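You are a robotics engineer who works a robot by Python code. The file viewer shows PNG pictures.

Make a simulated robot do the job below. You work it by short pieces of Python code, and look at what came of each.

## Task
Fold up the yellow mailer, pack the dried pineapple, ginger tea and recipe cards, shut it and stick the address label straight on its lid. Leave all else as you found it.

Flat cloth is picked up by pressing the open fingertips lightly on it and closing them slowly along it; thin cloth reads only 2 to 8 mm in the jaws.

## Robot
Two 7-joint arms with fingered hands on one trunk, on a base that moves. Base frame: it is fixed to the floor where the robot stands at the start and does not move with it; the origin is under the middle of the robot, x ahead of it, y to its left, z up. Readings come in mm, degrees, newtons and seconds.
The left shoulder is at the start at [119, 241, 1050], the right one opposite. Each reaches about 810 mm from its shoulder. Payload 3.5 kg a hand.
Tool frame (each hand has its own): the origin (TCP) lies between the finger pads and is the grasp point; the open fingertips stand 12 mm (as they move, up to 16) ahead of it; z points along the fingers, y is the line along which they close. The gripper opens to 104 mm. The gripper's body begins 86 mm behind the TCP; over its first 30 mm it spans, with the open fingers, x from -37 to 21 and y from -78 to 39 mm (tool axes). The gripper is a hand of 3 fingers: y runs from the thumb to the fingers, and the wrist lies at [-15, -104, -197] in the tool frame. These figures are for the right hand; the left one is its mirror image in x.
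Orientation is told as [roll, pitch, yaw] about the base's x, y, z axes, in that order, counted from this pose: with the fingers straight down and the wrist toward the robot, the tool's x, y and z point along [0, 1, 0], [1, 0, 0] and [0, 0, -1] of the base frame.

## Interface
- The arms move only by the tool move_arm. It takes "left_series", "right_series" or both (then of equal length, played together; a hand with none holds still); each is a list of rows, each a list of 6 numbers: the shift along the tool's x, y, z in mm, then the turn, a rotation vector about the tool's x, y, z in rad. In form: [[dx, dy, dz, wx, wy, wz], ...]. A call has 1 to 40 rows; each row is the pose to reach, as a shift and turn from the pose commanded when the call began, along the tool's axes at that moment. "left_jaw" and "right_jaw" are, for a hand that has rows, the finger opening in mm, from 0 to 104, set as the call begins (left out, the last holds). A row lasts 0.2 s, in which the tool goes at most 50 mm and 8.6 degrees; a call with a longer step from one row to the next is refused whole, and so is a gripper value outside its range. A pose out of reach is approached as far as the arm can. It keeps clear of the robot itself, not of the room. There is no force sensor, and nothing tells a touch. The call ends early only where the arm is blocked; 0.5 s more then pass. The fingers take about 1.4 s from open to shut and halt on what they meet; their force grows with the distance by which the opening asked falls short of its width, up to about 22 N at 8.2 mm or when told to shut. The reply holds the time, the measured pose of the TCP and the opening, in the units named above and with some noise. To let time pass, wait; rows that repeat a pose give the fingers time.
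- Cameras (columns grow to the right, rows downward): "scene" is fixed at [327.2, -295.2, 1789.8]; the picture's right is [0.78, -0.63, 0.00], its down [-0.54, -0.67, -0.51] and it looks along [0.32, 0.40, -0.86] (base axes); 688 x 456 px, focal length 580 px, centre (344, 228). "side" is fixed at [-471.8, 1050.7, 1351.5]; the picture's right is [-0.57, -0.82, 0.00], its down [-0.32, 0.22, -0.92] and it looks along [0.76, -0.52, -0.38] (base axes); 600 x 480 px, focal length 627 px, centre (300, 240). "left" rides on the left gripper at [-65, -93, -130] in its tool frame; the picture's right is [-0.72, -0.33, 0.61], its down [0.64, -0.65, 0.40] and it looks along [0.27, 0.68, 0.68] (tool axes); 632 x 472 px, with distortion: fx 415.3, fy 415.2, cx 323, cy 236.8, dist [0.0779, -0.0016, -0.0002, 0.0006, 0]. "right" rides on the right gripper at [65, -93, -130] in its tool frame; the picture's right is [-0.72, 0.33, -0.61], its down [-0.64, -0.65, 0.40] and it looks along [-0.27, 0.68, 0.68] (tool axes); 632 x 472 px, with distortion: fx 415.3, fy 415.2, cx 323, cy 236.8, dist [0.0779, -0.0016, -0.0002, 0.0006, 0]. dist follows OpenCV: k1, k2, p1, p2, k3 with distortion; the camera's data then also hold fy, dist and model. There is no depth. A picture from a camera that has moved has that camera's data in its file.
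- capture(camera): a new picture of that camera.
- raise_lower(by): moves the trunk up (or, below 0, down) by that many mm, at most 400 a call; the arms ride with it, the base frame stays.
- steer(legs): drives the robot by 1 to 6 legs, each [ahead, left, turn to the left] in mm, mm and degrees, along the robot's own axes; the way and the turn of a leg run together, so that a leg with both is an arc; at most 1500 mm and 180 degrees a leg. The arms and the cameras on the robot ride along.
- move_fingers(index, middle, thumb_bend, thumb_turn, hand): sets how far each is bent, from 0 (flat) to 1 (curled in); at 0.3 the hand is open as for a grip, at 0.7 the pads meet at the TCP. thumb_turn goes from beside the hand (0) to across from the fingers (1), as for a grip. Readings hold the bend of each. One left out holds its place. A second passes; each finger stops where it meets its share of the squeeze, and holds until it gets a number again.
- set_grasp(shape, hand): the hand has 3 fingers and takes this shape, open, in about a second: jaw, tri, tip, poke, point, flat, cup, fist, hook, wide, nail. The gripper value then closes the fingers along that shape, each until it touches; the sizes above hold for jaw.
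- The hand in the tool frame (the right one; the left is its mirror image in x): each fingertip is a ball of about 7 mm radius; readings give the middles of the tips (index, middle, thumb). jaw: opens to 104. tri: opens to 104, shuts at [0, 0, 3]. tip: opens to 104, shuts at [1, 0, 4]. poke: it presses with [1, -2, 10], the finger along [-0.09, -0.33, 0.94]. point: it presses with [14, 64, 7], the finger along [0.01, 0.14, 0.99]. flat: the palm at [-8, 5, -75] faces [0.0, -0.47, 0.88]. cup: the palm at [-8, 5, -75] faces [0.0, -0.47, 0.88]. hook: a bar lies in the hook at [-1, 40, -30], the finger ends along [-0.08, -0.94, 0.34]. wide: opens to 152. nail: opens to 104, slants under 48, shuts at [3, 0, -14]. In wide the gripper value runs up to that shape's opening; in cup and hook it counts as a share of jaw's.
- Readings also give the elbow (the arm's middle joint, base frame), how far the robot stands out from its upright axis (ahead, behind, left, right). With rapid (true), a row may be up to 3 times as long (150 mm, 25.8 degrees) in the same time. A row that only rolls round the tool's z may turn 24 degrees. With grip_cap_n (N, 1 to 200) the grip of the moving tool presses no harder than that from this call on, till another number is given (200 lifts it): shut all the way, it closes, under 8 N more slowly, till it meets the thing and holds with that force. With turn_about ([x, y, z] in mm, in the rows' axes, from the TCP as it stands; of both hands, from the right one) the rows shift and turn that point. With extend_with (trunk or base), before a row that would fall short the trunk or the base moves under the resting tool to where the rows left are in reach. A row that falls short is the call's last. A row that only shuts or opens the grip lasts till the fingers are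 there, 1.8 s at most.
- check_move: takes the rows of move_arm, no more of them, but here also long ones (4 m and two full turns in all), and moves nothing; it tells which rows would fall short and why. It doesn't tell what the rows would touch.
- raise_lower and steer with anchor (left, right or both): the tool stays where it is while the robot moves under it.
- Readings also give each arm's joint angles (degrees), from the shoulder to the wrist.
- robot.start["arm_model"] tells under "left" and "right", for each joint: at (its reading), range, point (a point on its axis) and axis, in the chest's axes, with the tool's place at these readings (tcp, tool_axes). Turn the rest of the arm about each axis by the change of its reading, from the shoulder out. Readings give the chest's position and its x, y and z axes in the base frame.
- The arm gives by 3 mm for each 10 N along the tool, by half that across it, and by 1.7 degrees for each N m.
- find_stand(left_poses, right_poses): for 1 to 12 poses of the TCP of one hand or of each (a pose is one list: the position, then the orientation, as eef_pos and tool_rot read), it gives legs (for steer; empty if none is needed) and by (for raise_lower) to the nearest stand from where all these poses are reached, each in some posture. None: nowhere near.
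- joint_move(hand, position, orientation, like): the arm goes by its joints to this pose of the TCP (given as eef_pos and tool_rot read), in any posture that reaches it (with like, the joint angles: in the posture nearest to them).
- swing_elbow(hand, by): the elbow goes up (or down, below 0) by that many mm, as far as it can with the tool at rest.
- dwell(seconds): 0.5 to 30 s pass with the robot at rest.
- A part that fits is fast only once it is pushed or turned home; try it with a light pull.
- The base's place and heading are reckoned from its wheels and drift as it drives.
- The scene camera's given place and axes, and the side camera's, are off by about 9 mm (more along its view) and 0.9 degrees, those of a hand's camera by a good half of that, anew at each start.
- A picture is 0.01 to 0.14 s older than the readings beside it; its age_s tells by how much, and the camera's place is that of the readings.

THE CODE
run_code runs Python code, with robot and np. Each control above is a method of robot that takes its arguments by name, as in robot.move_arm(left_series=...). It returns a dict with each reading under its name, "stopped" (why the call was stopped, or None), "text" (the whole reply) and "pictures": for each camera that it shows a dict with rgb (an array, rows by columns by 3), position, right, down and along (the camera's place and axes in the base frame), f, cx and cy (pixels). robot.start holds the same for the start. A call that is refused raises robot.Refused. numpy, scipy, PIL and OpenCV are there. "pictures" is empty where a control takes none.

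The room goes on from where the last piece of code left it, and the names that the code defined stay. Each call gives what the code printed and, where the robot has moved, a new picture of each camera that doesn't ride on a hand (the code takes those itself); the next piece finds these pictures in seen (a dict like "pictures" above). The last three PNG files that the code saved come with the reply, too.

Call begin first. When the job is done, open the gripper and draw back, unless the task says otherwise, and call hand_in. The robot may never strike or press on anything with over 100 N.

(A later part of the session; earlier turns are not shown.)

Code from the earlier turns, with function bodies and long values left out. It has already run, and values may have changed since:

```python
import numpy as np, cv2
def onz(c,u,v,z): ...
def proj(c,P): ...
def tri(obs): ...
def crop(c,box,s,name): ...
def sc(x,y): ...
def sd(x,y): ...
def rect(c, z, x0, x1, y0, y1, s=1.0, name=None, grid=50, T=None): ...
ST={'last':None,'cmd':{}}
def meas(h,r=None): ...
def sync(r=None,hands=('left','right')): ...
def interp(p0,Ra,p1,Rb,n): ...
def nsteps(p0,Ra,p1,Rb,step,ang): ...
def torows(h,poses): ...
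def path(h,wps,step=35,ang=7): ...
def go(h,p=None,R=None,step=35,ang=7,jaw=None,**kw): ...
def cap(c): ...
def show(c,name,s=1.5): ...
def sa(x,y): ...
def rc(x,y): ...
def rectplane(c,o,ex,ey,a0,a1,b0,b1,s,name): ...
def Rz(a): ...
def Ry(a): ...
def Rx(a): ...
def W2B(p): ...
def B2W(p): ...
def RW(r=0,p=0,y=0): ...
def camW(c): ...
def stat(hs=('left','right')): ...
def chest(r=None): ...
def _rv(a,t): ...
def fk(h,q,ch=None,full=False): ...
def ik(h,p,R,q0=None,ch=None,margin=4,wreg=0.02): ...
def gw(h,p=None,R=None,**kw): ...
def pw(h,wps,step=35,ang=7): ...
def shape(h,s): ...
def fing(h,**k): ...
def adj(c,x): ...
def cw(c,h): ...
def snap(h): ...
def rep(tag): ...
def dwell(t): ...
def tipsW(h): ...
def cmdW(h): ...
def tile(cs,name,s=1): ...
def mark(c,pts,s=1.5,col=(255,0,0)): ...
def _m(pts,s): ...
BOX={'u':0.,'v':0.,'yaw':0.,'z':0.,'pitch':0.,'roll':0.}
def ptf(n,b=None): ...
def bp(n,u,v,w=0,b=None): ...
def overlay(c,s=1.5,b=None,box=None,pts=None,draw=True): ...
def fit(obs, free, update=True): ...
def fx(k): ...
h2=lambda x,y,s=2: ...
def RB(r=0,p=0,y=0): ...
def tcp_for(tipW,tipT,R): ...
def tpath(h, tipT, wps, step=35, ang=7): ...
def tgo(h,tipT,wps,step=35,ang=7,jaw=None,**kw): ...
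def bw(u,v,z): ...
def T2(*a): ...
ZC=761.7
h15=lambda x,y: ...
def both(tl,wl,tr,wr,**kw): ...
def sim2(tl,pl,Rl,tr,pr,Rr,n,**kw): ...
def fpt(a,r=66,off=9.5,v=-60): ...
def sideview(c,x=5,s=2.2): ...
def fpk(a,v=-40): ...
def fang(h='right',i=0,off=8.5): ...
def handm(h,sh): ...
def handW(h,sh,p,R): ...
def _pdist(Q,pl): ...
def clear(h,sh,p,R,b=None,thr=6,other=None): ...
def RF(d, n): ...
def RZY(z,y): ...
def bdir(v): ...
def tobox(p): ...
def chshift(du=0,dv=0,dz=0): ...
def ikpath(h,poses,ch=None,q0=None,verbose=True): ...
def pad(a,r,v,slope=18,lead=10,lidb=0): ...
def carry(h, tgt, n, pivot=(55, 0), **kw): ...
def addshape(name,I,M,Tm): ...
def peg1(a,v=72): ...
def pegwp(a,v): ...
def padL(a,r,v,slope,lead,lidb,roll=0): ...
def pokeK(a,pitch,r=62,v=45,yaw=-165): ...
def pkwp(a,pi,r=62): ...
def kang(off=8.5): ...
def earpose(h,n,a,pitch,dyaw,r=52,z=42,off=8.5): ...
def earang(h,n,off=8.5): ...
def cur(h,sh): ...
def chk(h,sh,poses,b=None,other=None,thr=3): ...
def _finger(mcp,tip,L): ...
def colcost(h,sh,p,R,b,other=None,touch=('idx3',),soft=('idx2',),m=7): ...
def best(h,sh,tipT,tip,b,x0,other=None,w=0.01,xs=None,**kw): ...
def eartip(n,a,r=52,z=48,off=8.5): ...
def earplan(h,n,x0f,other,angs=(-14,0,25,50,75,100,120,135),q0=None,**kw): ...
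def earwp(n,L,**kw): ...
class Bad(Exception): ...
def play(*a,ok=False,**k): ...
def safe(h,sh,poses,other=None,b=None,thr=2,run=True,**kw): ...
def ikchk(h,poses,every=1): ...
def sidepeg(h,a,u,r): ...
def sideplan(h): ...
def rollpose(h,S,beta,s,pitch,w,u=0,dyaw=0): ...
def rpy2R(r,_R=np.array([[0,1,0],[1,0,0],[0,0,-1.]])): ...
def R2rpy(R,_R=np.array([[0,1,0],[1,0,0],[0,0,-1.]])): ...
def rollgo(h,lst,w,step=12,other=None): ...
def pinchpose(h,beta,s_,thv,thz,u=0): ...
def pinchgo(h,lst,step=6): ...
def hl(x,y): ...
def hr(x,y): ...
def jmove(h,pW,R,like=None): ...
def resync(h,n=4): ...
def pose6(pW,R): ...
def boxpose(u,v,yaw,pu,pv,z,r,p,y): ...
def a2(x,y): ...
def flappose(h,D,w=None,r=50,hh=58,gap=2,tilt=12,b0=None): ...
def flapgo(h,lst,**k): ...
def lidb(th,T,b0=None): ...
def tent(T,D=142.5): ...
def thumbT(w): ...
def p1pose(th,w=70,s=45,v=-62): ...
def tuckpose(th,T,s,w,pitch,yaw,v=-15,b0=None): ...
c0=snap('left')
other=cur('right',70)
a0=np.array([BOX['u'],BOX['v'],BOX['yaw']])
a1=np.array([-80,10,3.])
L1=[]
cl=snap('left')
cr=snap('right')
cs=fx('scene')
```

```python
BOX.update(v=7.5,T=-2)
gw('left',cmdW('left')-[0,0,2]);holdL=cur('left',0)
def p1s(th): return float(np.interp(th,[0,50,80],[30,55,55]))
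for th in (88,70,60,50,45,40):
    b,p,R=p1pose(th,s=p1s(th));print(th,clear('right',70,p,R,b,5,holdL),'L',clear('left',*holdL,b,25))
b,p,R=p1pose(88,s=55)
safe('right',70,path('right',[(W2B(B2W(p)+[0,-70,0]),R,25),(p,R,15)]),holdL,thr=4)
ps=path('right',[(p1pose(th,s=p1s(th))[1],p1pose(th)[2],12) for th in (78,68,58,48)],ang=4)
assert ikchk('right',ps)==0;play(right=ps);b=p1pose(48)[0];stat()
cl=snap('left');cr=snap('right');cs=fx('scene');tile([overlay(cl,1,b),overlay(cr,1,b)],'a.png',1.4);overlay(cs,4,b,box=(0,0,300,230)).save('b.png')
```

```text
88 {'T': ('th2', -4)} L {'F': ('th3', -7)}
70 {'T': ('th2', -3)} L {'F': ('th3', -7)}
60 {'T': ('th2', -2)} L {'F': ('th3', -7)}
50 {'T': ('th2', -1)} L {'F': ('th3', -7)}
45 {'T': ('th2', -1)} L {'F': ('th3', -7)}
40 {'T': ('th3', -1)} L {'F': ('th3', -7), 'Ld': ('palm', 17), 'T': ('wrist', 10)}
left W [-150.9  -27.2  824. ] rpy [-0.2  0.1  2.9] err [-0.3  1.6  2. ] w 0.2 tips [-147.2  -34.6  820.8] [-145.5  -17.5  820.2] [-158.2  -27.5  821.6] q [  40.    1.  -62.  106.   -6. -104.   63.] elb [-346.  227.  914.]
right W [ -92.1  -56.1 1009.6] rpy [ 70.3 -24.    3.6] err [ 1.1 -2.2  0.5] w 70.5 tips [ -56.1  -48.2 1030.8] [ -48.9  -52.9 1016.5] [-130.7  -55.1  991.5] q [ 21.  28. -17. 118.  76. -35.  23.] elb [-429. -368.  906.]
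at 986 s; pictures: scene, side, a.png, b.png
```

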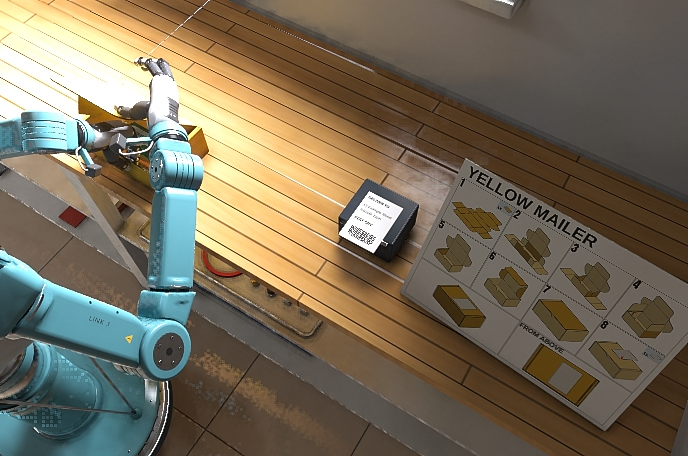

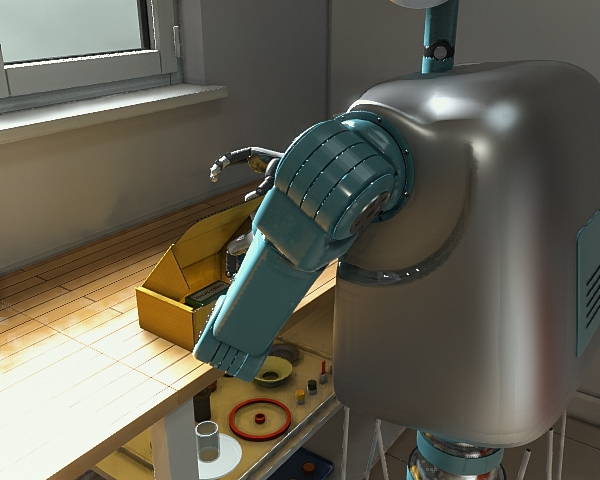

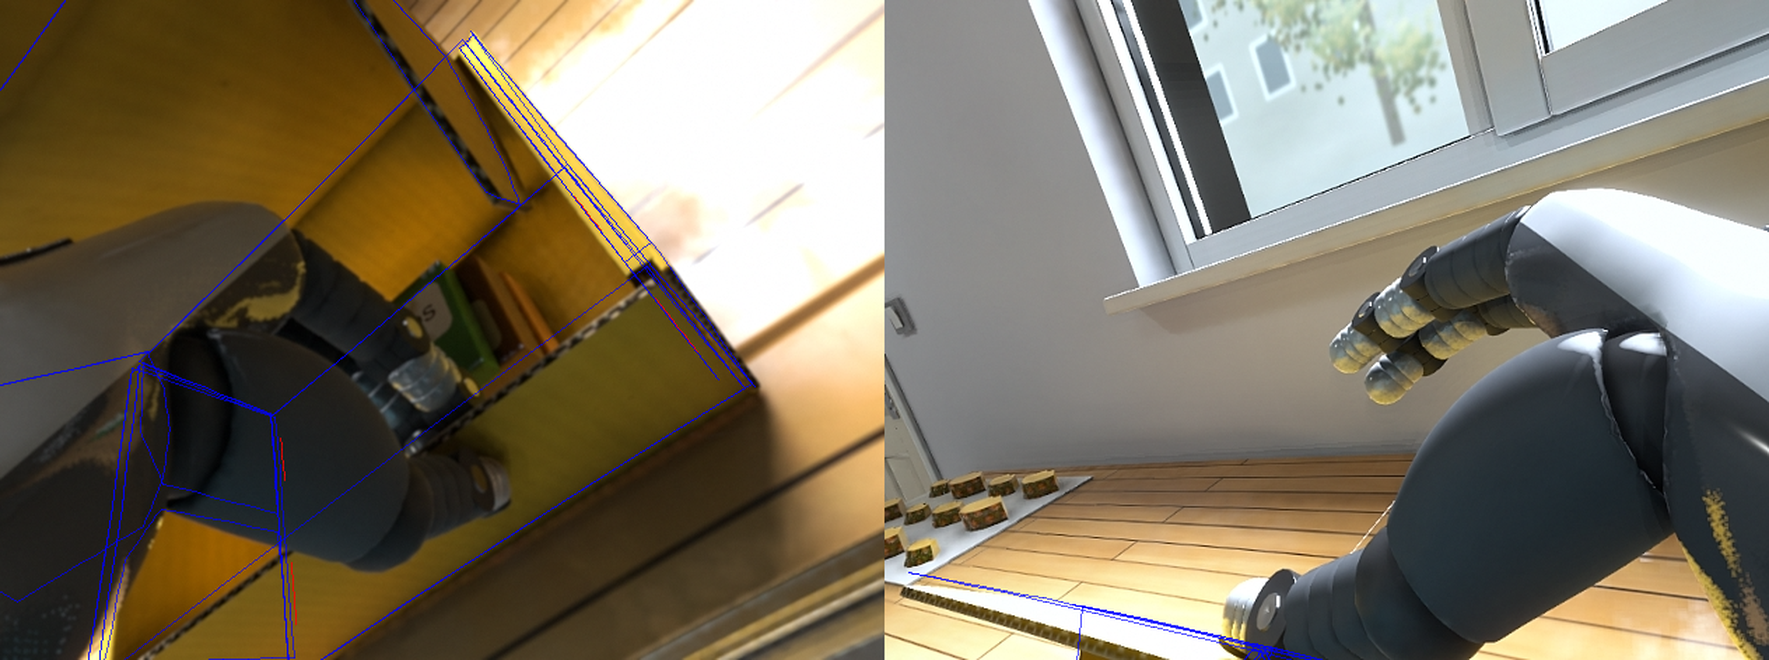

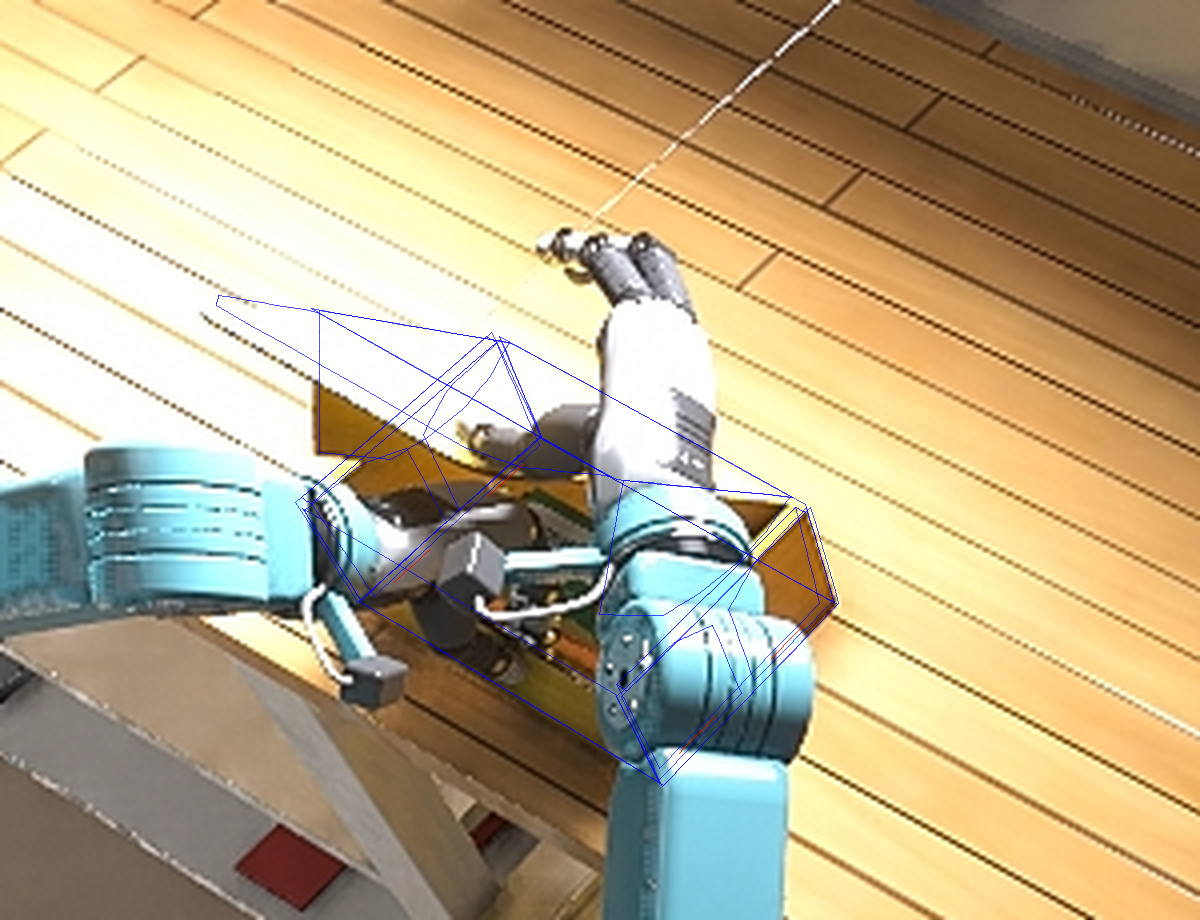

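```python
b,p,R=p1pose(44,s=47);play(right=path('right',[(p,R,6)]))
b['T']=6;BOX.update(Ld=b['Ld'],T=6);oth=cur('right',70)
ps=pw('left',[(bw(-72.5,-35,842),RB(0,-12,0),8),(bw(-74,-35,856),RB(0,-25,-5),8),(bw(-110,-25,866),RB(0,-28,-15),12),(bw(-135,60,880),RB(0,-25,-35),20)])
chk('left',22,ps,b,oth,8);assert ikchk('left',ps)==0
play(left=[ST['cmd']['left']]*3,lj=22)
c0=snap('left')
play(left=ps);stat()
cl=snap('left');cr=snap('right');cs=fx('scene');tile([overlay(cl,1,b),overlay(c0,1,b)],'a.png',1.4);overlay(cs,4,b,box=(0,0,300,230)).save('b.png')
```

```text
0 {'F': ('th3', 5)}
  1 {'F': ('th3', 6)}
  2 {'F': ('th3', 6)}
  3 {'F': ('th3', 6)}
  4 {'F': ('th3', 7)}
left hand would fall short: row 8, 9, 10, 11, 14 (row 8: the arm would meet the robot's body; short by 3.0 mm and 1.0 degrees; the last pose is in reach with the trunk moved by 50.0 mm; with extend_with the robot looks for a place from which the rows are in reach)
left fingertips at the last pose, as now bent (base frame): [[347.0, 593.0, 878.0], [353.0, 608.0, 879.0], [338.0, 603.0, 875.0]]
Traceback (most recent call last):
  File "code155", line 4, in <module>
    chk('left',22,ps,b,oth,8);assert ikchk('left',ps)==0
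                                     ^^^^^^^^^^^^^^^^^^^
AssertionError
at 987 s; pictures: scene, side
```

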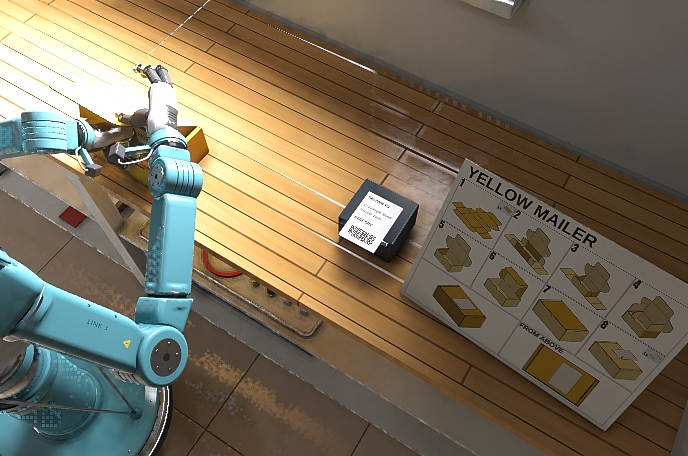

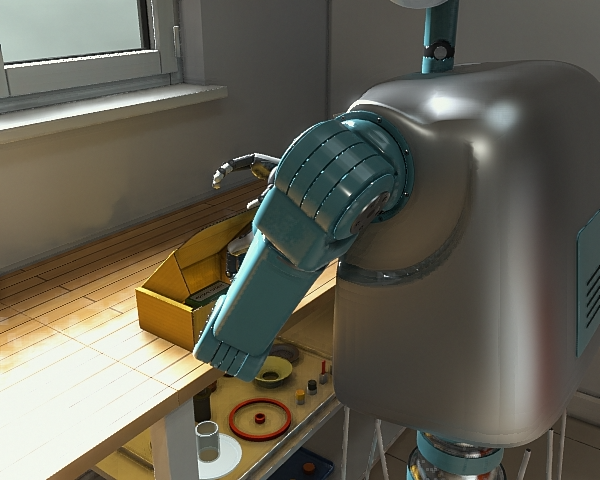

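```python
ps=pw('left',[(bw(-72.5,0,832),RB(0,-3,-3),10),(bw(-72.5,15,844),RB(0,-12,-10),8),(bw(-76,25,858),RB(0,-22,-20),8),(bw(-105,55,866),RB(0,-22,-35),12),(bw(-115,140,880),RB(0,-15,-50),20)])
chk('left',22,ps,b,oth,6);assert ikchk('left',ps)==0
play(left=[ST['cmd']['left']]*3,lj=22)
c0=snap('left')
play(left=ps);stat()
cl=snap('left');cr=snap('right');cs=fx('scene');tile([overlay(cl,1,b),overlay(c0,1,b)],'a.png',1.4);overlay(cs,4,b,box=(0,0,300,230)).save('b.png')
```

```text
0 {'F': ('th3', 6)}
  1 {'F': ('th3', 6)}
  3 {'F': ('idx3', 6)}
  4 {'F': ('idx3', 6)}
  5 {'F': ('idx3', 6)}
  6 {'F': ('idx3', 5)}
  7 {'F': ('idx3', 5)}
left W [-196.5  147.   879.4] rpy [  0.1 -15.  -50. ] err [-1.5 -0.5 -0.6] w 21.8 tips [-189.1  129.4  880. ] [-175.7  140.1  880. ] [-208.3  160.9  871.6] q [ 51.  69. -68. 138.  39. -38.  29.] elb [-411.  520. 1076.]
right W [-98.6 -54.9 996.2] rpy [ 69.3 -26.1   4.2] err [ 0.4 -1.3 -0.6] w 70.0 tips [ -63.5  -46.5 1018.6] [ -55.7  -51.4 1004.7] [-136.5  -54.3  976.6] q [ 19.  28. -17. 118.  79. -32.  16.] elb [-441. -370.  905.]
at 993 s; pictures: scene, side, a.png, b.png
```

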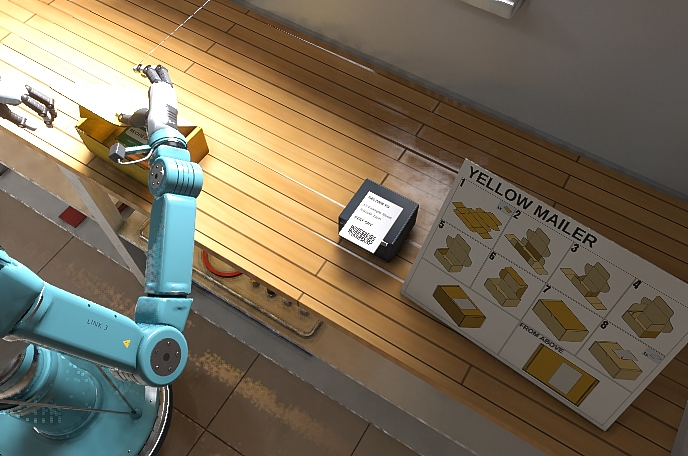

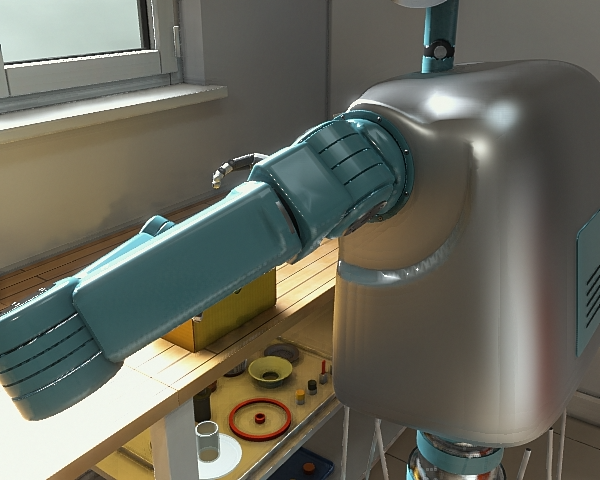

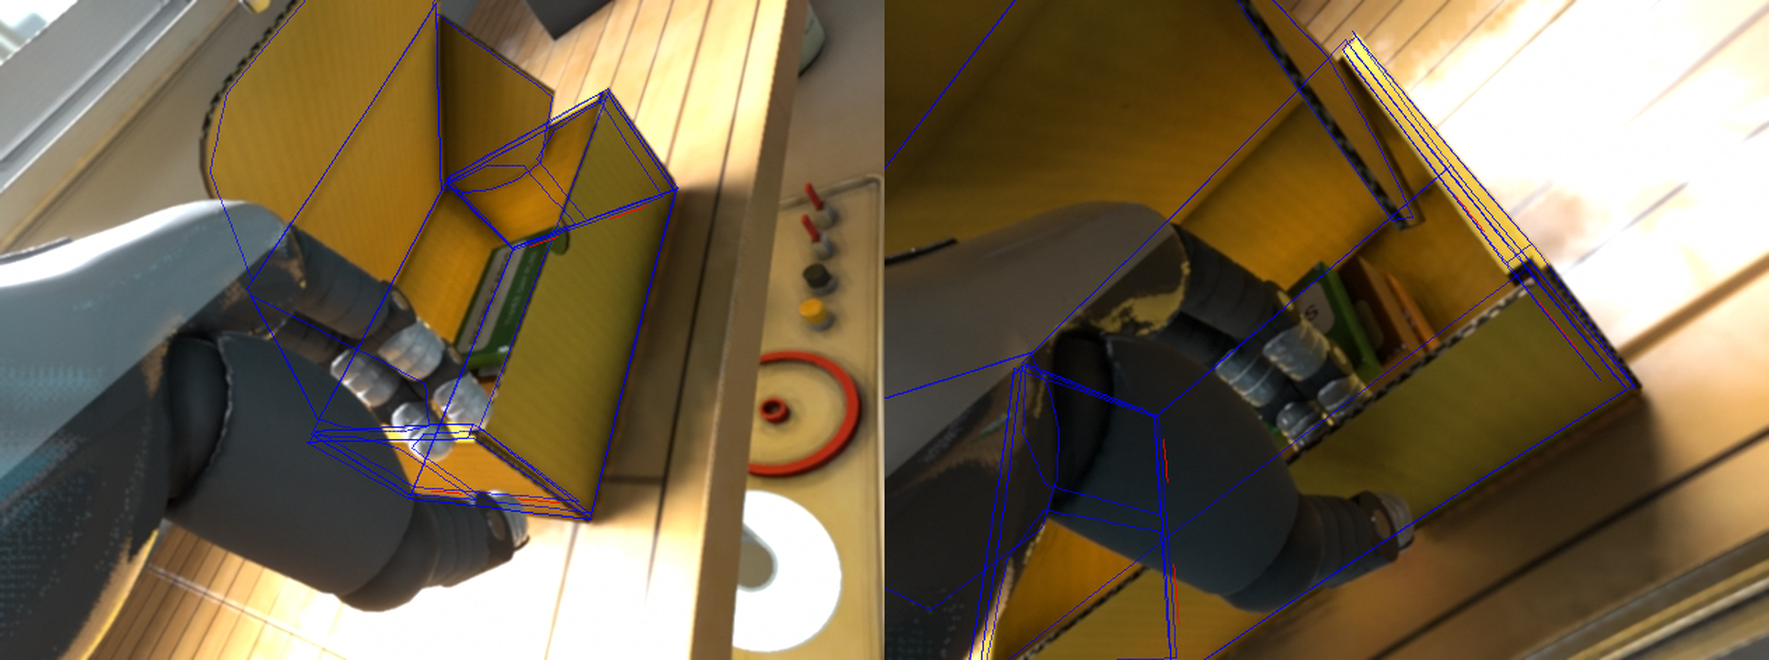

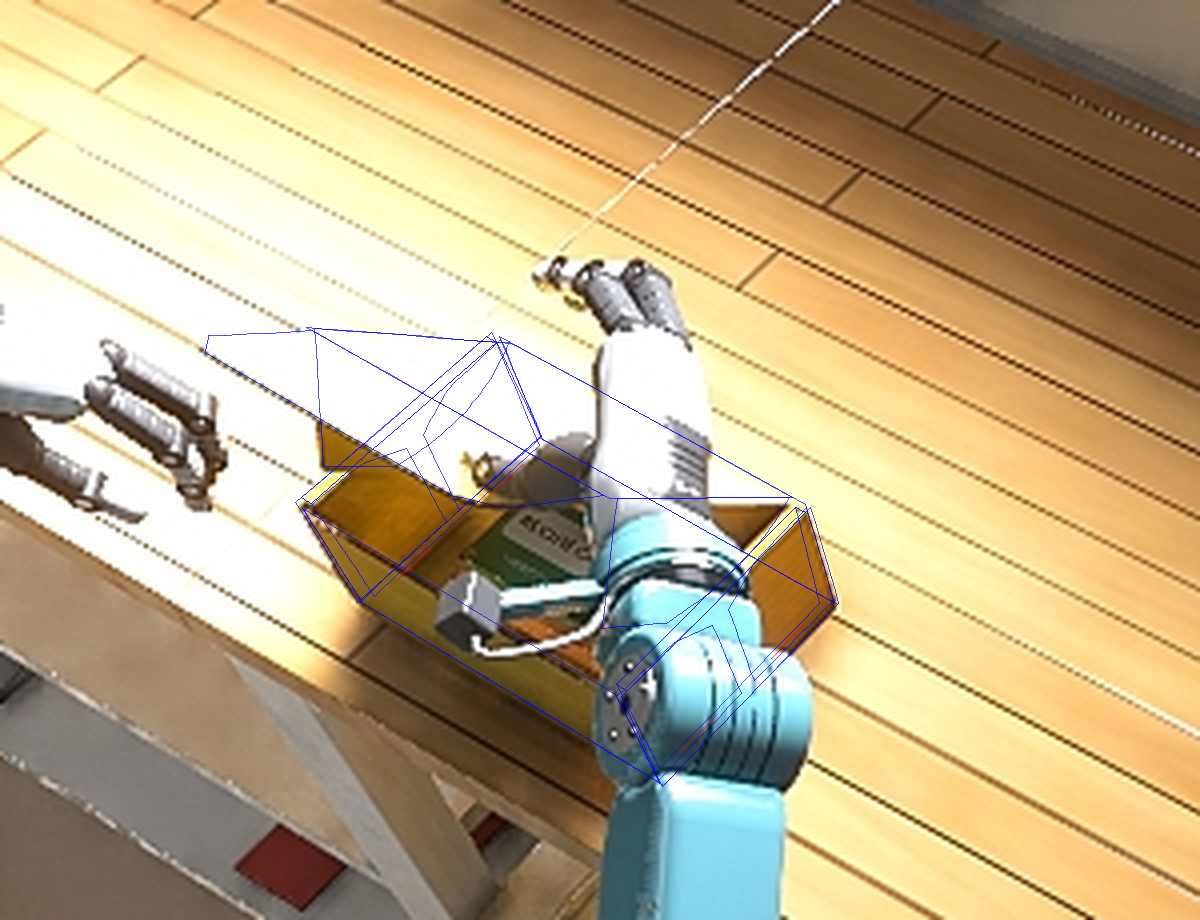

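```python
gw('left',bw(-125,165,885))
ps=path('right',[(p1pose(th,s=s_)[1],p1pose(th)[2],8) for th,s_ in ((35,44),(25,42),(15,40))],ang=4)
assert ikchk('right',ps)==0;play(right=ps);b1=lidb(16,6);c0=snap('left')
ps=path('right',[(p1pose(th,s=s_)[1],p1pose(th)[2],6) for th,s_ in ((8,39),(1,39))],ang=4)
assert ikchk('right',ps)==0;play(right=ps);b=lidb(2,6);stat()
cl=snap('left');cr=snap('right');cs=fx('scene');tile([overlay(c0,1,b1),overlay(cl,1,b)],'a.png',1.4);overlay(cs,4,b,box=(0,0,300,230)).save('b.png')
```

```text
left W [-205.5  172.   885. ] rpy [  0.1 -15.  -50. ] err [-0.5 -0.5  0. ] w 21.8 tips [-198.1  154.3  885.6] [-184.7  165.   885.6] [-217.3  185.8  877.2] q [ 50.  76. -68. 140.  42. -33.  26.] elb [-436.  531. 1098.]
right W [-158.1  -49.7  886.1] rpy [ 53.4 -47.5  14.6] err [ 1.1 -0.4  0.6] w 70.1 tips [-134.4  -36.6  918.8] [-121.9  -43.2  909.9] [-185.9  -54.8  853.1] q [ -1.  17. -11. 110. 108. -39. -56.] elb [-531. -316.  878.]
at 998 s; pictures: scene, side, a.png, b.png
```

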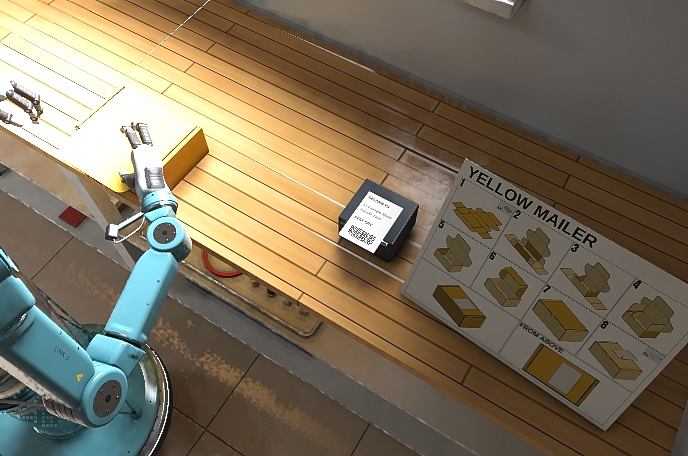

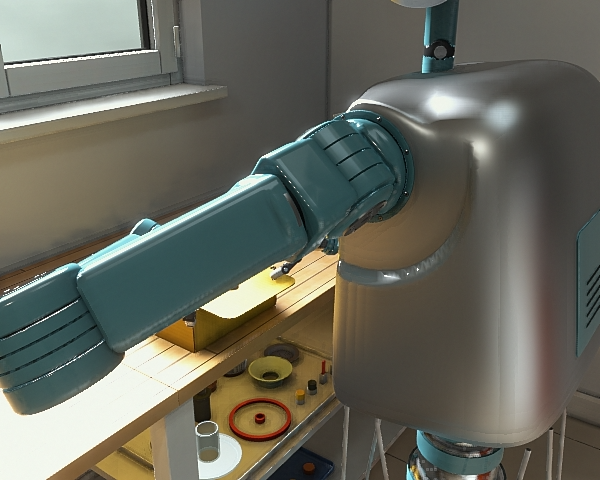

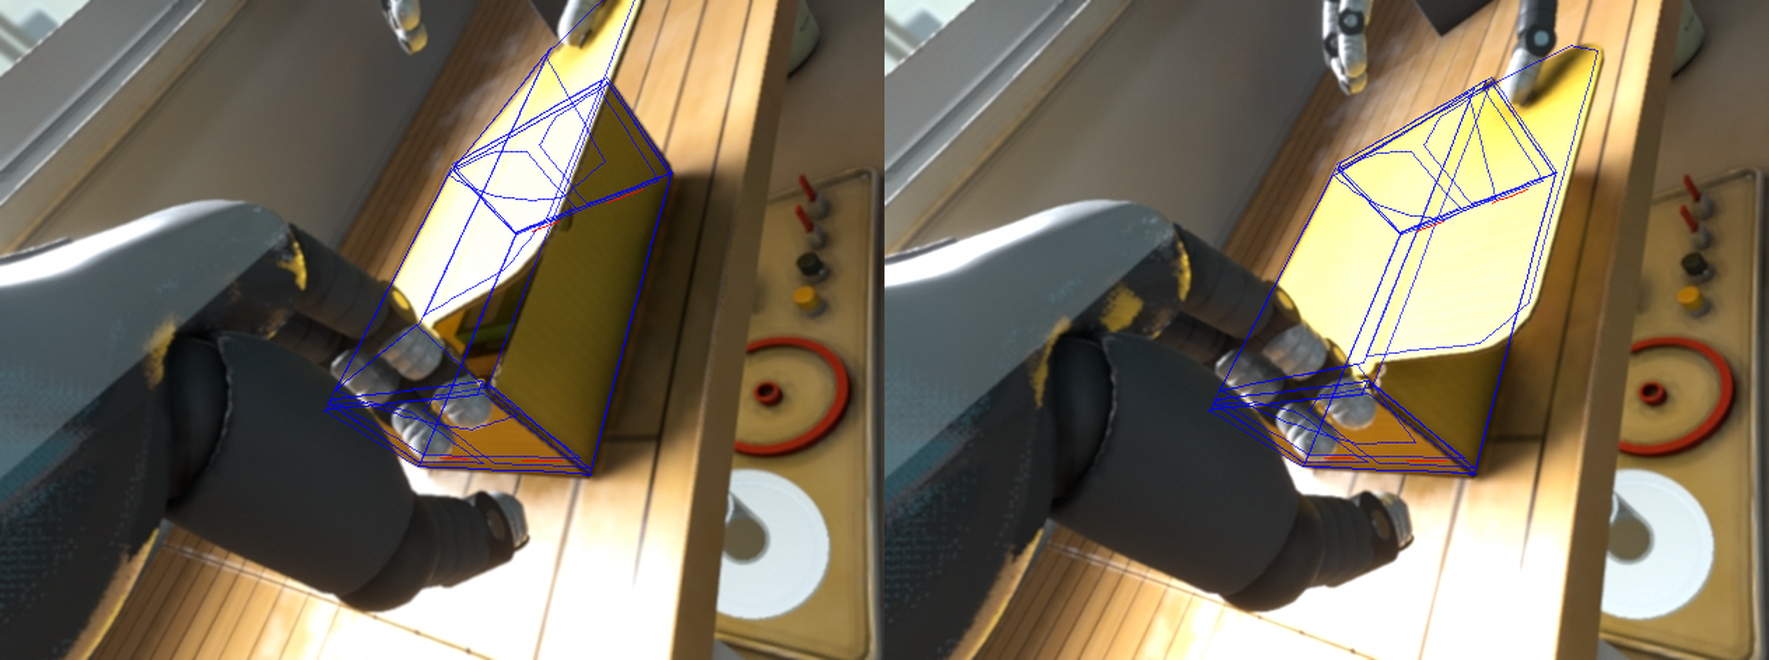

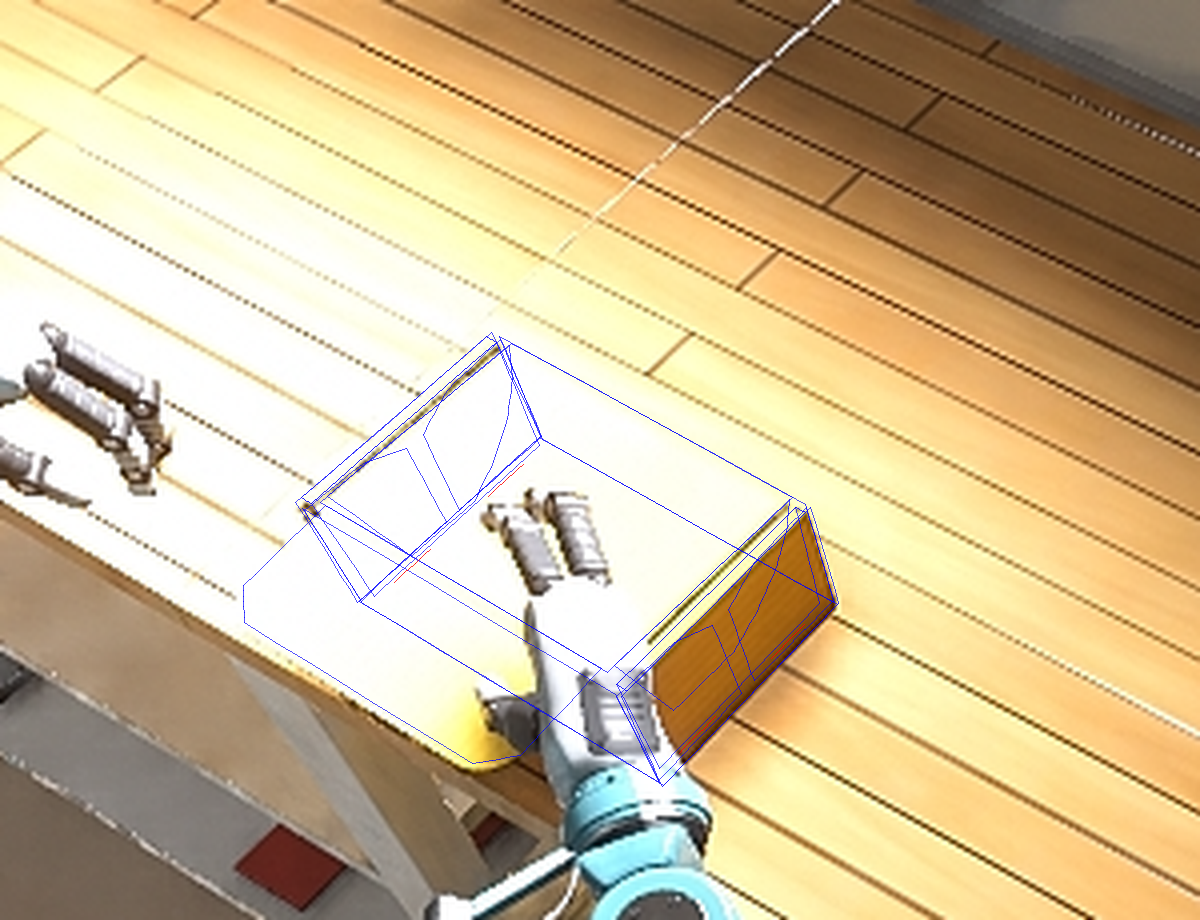

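```python
ps=path('right',[(p1pose(th,s=s_)[1],p1pose(th)[2],10) for th,s_ in ((15,40),(30,42),(45,44),(56,44))],ang=4)
assert ikchk('right',ps)==0;play(right=ps);dwell(1)
cl=snap('left');cs=fx('scene');cd=fx('side')
b=lidb(38,3)
tile([overlay(cl,1,b),overlay(cd,1,b).resize((632,472))],'a.png',1.4);overlay(cs,4,b,box=(0,0,300,230)).save('b.png')
Rb=RB(0,0,-88);stopL=(70,W2B(bw(85,-10,ZC+58)),Rb)
print(clear('left',*stopL,b,15),ik('left',stopL[1],Rb))
for T,s_,pi,th in [(0,50,-15,40),(0,55,-20,None),(60,52,-42,None),(88,45,-48,None),(110,45,-38,35)]:
    b_,p,R=tuckpose(tent(T)[0] if th is None else th,T,s_,85,pi,20);print(T,clear('right',85,p,R,b_,8,stopL))
```

```text
{'K': ('idx2', -2), 'Ld': ('idx2', -2)} (array([ 72.4,   1.1, -56.8,  39.9,  81.4, -68.8, -63.3]), 0.09387385845124274)
0 {'T': ('th3', -1)}
0 {'T': ('th3', -1)}
60 {'T': ('th3', -1)}
88 {'F': ('th3', 1), 'T': ('th3', 0)}
110 {'T': ('th3', 0)}
at 1004 s; pictures: scene, side, a.png, b.png
```

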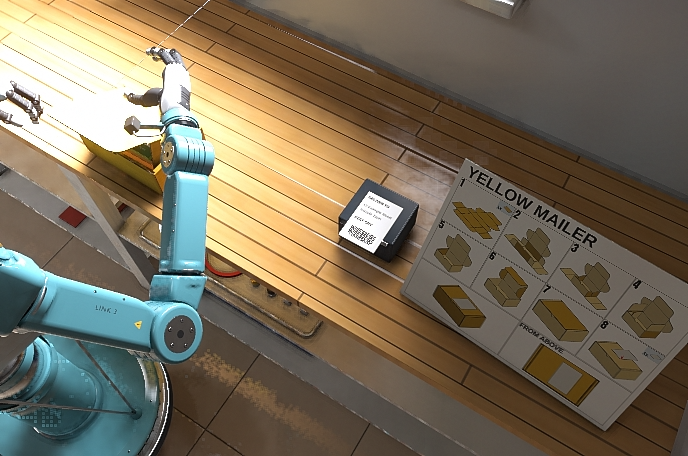

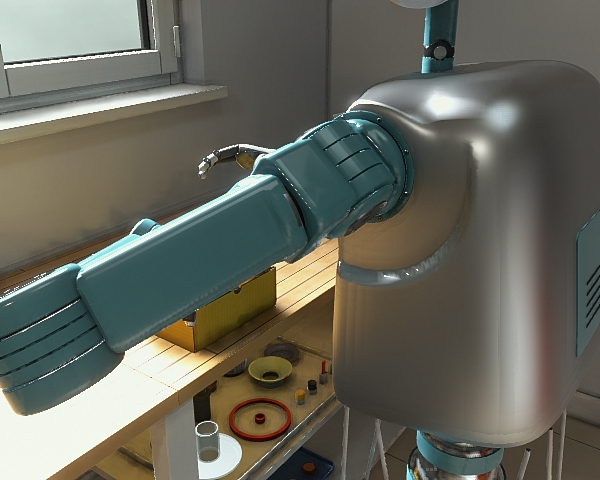

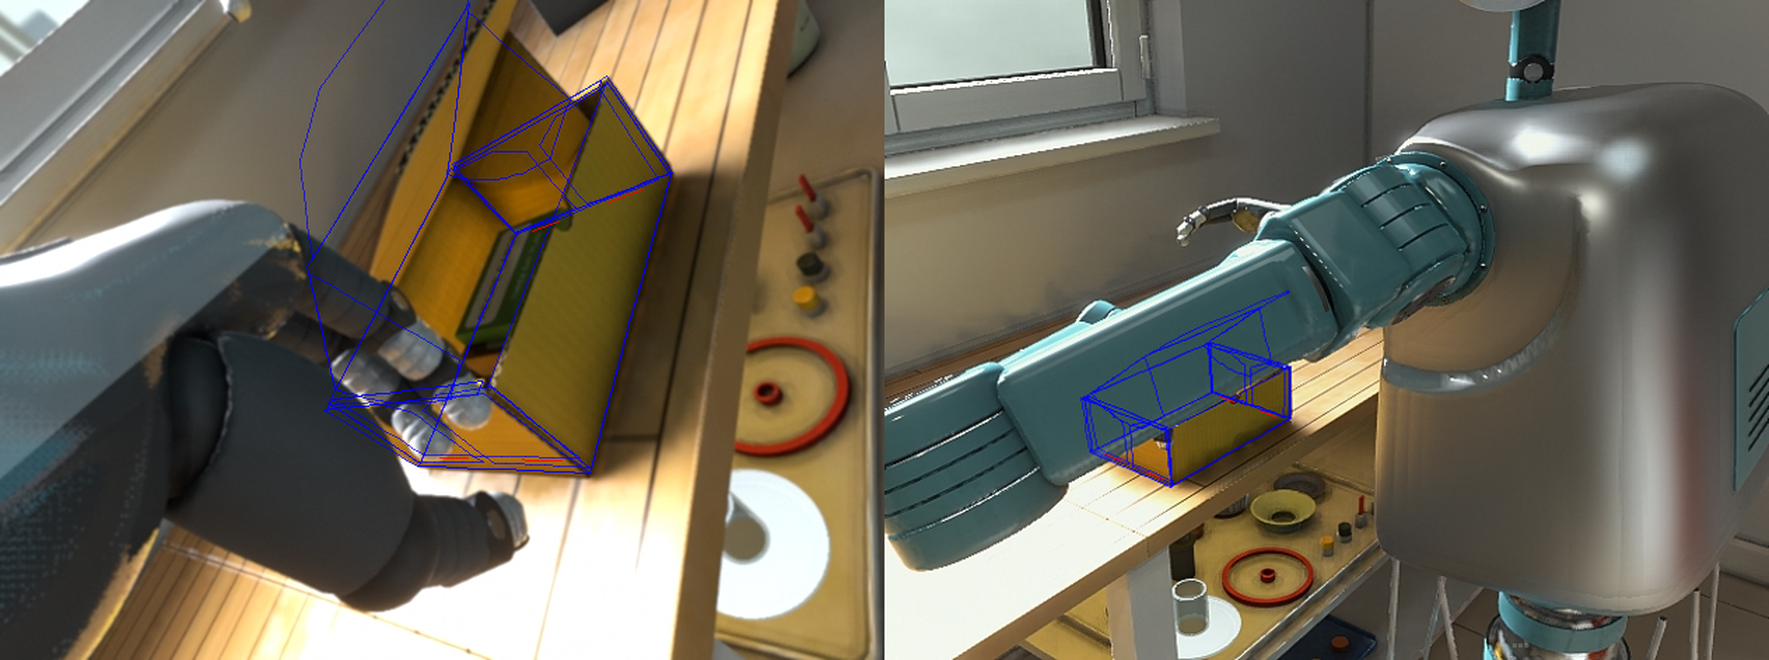

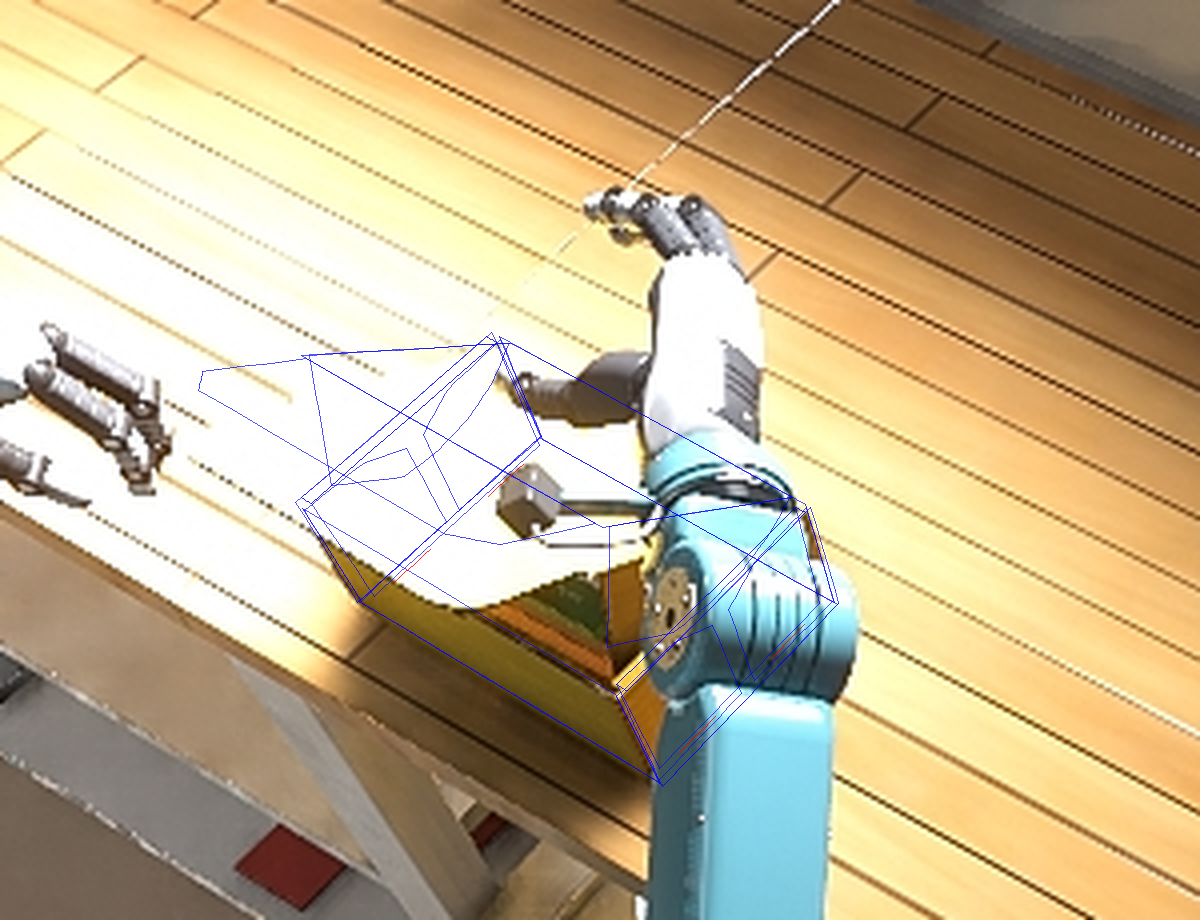

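```python
BOX.update(Ld=62,T=3)
fit([(cs,('T',366,-78),(447/4,607/4)),(cs,('T',350,-95),(495/4,604/4)),(cl,('Ld',291,-99),hl(510,28))],['Ld','T'])
b_,p,R=tuckpose(42,0,52,85,-10,20)
safe('right',70,path('right',[(W2B(B2W(p)+[10,-30,45]),RB(30,-15,15),20),(p,R,15)]),cur('left',22),thr=8,rj=85)
oth=cur('right',85)
safe('left',70,pw('left',[(bw(-60,190,900),RB(0,0,-65),25),(bw(100,170,900),Rb,25),(bw(105,-10,890),None,25),(bw(100,-10,ZC+58),None,15),(bw(87,-10,ZC+58),None,5)]),oth,thr=4,lj=70)
stat();print([tobox(x).round(1) for x in tipsW('left')])
cl=snap('left');cr=snap('right');cs=fx('scene');tile([overlay(cl,1),overlay(cr,1)],'a.png',1.4);overlay(cs,4,box=(0,0,300,230)).save('b.png')
```

```text
{'Ld': 64.2, 'T': -2.8} res [-2.3 -1.2 -0.5  1.3  2.  -3.7]
  26 {'K': ('idx2', 0), 'Ld': ('idx2', 0)}
left W [  6.7  -1.9 820.1] rpy [  0.    0.1 -88. ] err [-0.3  0.6  0.4] w 69.1 tips [  2.1 -44.3 815.6] [ 18.6 -43.8 816.2] [  4.9  41.3 817.1] q [ 79.   3. -77.  38. 102. -62. -65.] elb [-224.  235. 1069.]
right W [-99.7   7.2 987.4] rpy [ -0.2 -10.   20.1] err [-0.8 -1.6  0.1] w 85.9 tips [-55.9  30.  991.8] [-50.4  14.2 991.4] [-146.8  -10.6  975.5] q [ 66.  15. -57. 120.  26. -99.  52.] elb [-249. -290. 1019.]
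[array([ 82.1, -51.8,  53.9]), array([ 98.6, -51.3,  54.5]), array([84.9, 33.8, 55.4])]
at 1012 s; pictures: scene, side, a.png, b.png
```

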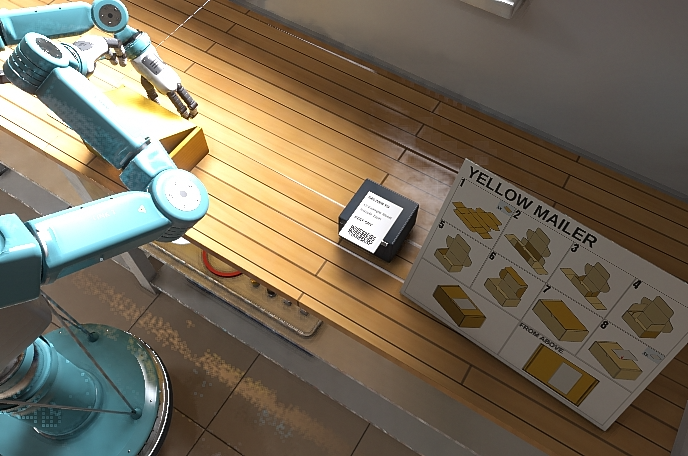

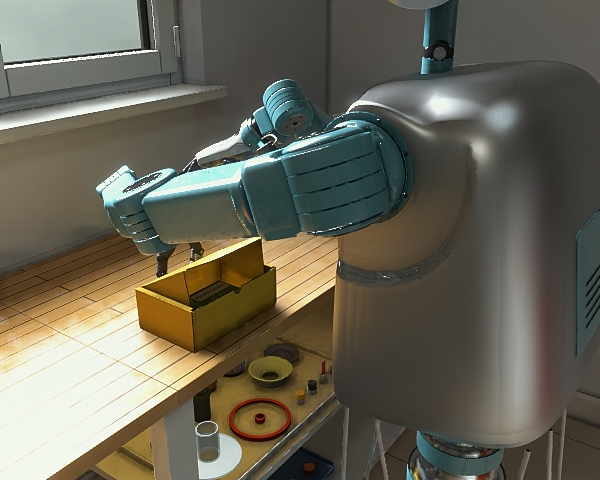

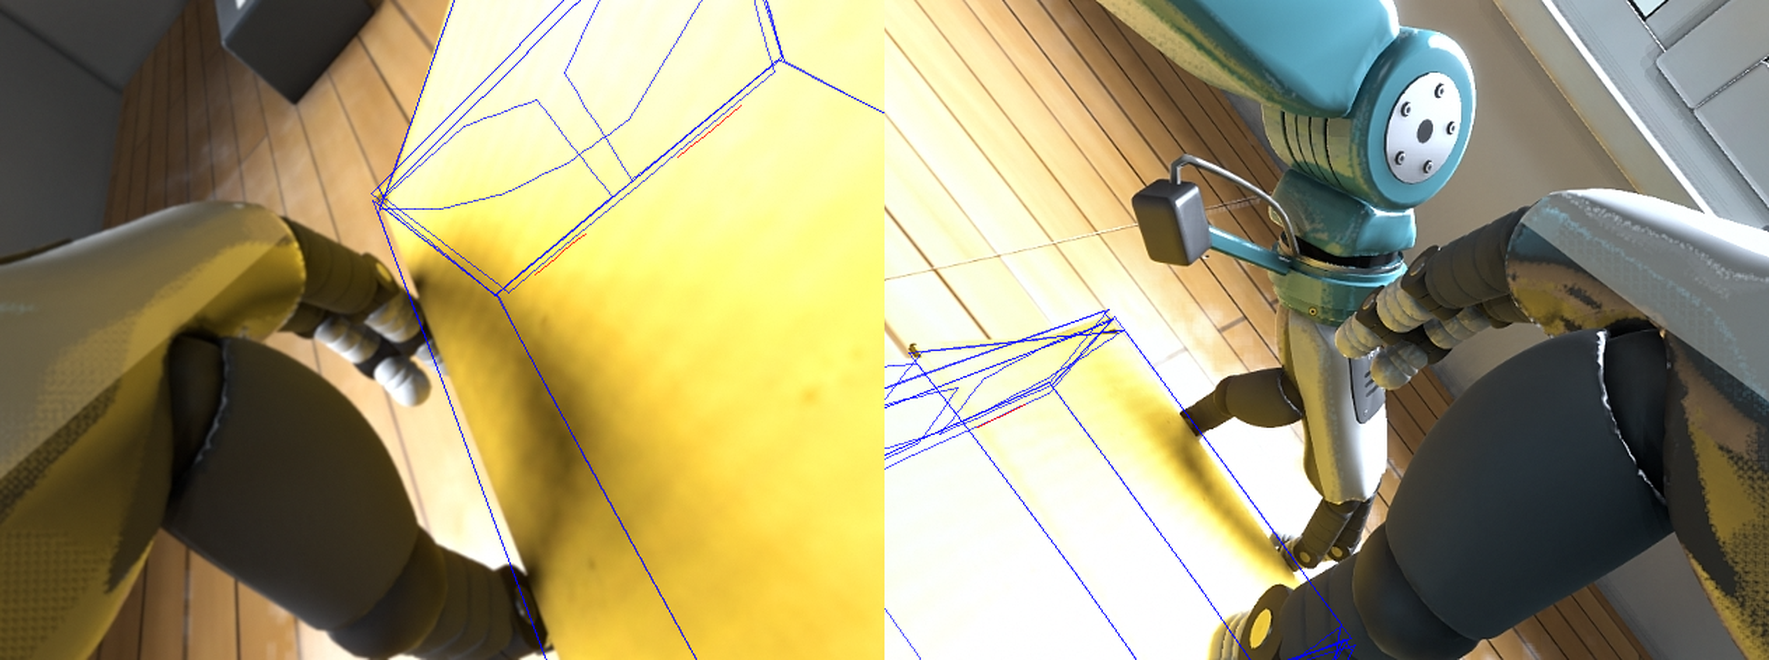

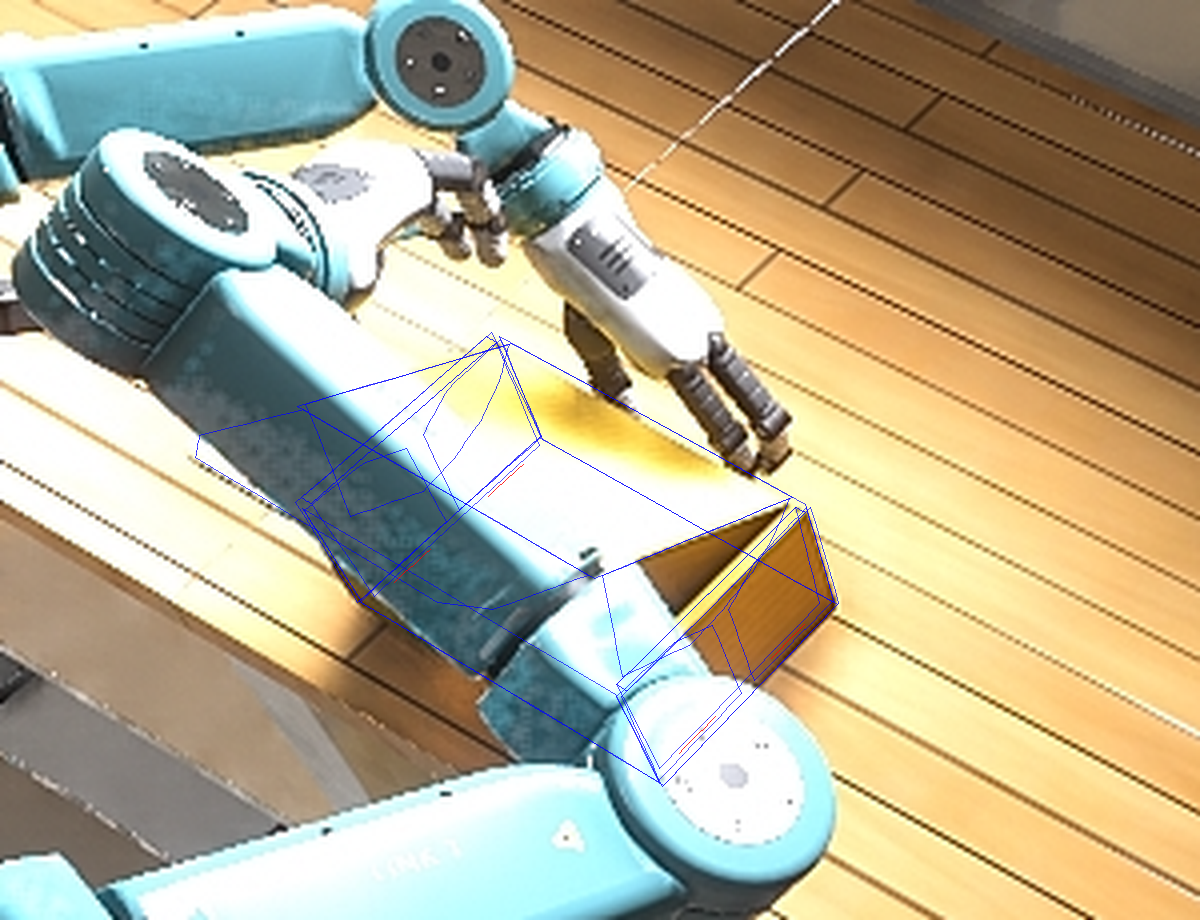

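```python
gw('left',cmdW('left')+[-2,0,0]);stopL=cur('left',70)
BOX.update(K=90)
def tuckgo(lst,w=85,step=7,yaw=20):
    wp=[]
    for th,T,s_,pi in lst:
        b,p,R=tuckpose(tent(T)[0] if th is None else th,T,s_,w,pi,yaw);wp.append((p,R,step))
    ps=path('right',wp,ang=3.5)
    if ikchk('right',ps)>3: raise Bad('ik')
    play(right=ps,rj=w);print([tobox(x).round(1) for x in tipsW('right')]);return b
def look(b,n=''):
    global cl,cr,cs,cd
    cl=snap('left');cr=snap('right');cs=fx('scene');cd=fx('side')
    tile([overlay(cl,1,b),overlay(cr,1,b)],'a.png',1.4);tile([overlay(cd,4,b,box=(110,200,330,370)),overlay(cd,4,b,box=(110,200,330,370),draw=False)],'b.png')
b=tuckgo([(30,0,52,-12),(15,0,52,-16),(1,2,52,-20)],step=12)
b=tuckgo([(None,15,53,-25),(None,30,53,-30),(None,45,53,-36),(None,60,52,-42)])
stat();look(b)
```

```text
[array([-33. ,  21.1, 121.6]), array([-27.6,   5.4, 121. ]), array([-120.2,  -17.6,   88.6])]
[array([-36.3,  15.2, 112.6]), array([-30.6,  -0.5, 112.1]), array([-105.6,  -17.4,   46.9])]
left W [  4.4  -2.3 819.6] rpy [  0.    0.1 -88.1] err [-0.6  0.2 -0.1] w 69.2 tips [ -0.2 -44.7 815.1] [ 16.3 -44.2 815.7] [  2.7  40.9 816.6] q [ 79.   4. -77.  39. 102. -62. -64.] elb [-223.  236. 1069.]
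right W [-151.2    3.2  845. ] rpy [  0.  -41.4  20.1] err [-1.2 -1.3  1.7] w 87.7 tips [-116.3   22.7  874.3] [-110.6    7.   873.8] [-185.6   -9.9  808.6] q [ 38.  30. -84. 122. -44. -68.  80.] elb [-375. -361.  928.]
at 1017 s; pictures: scene, side, a.png, b.png
```

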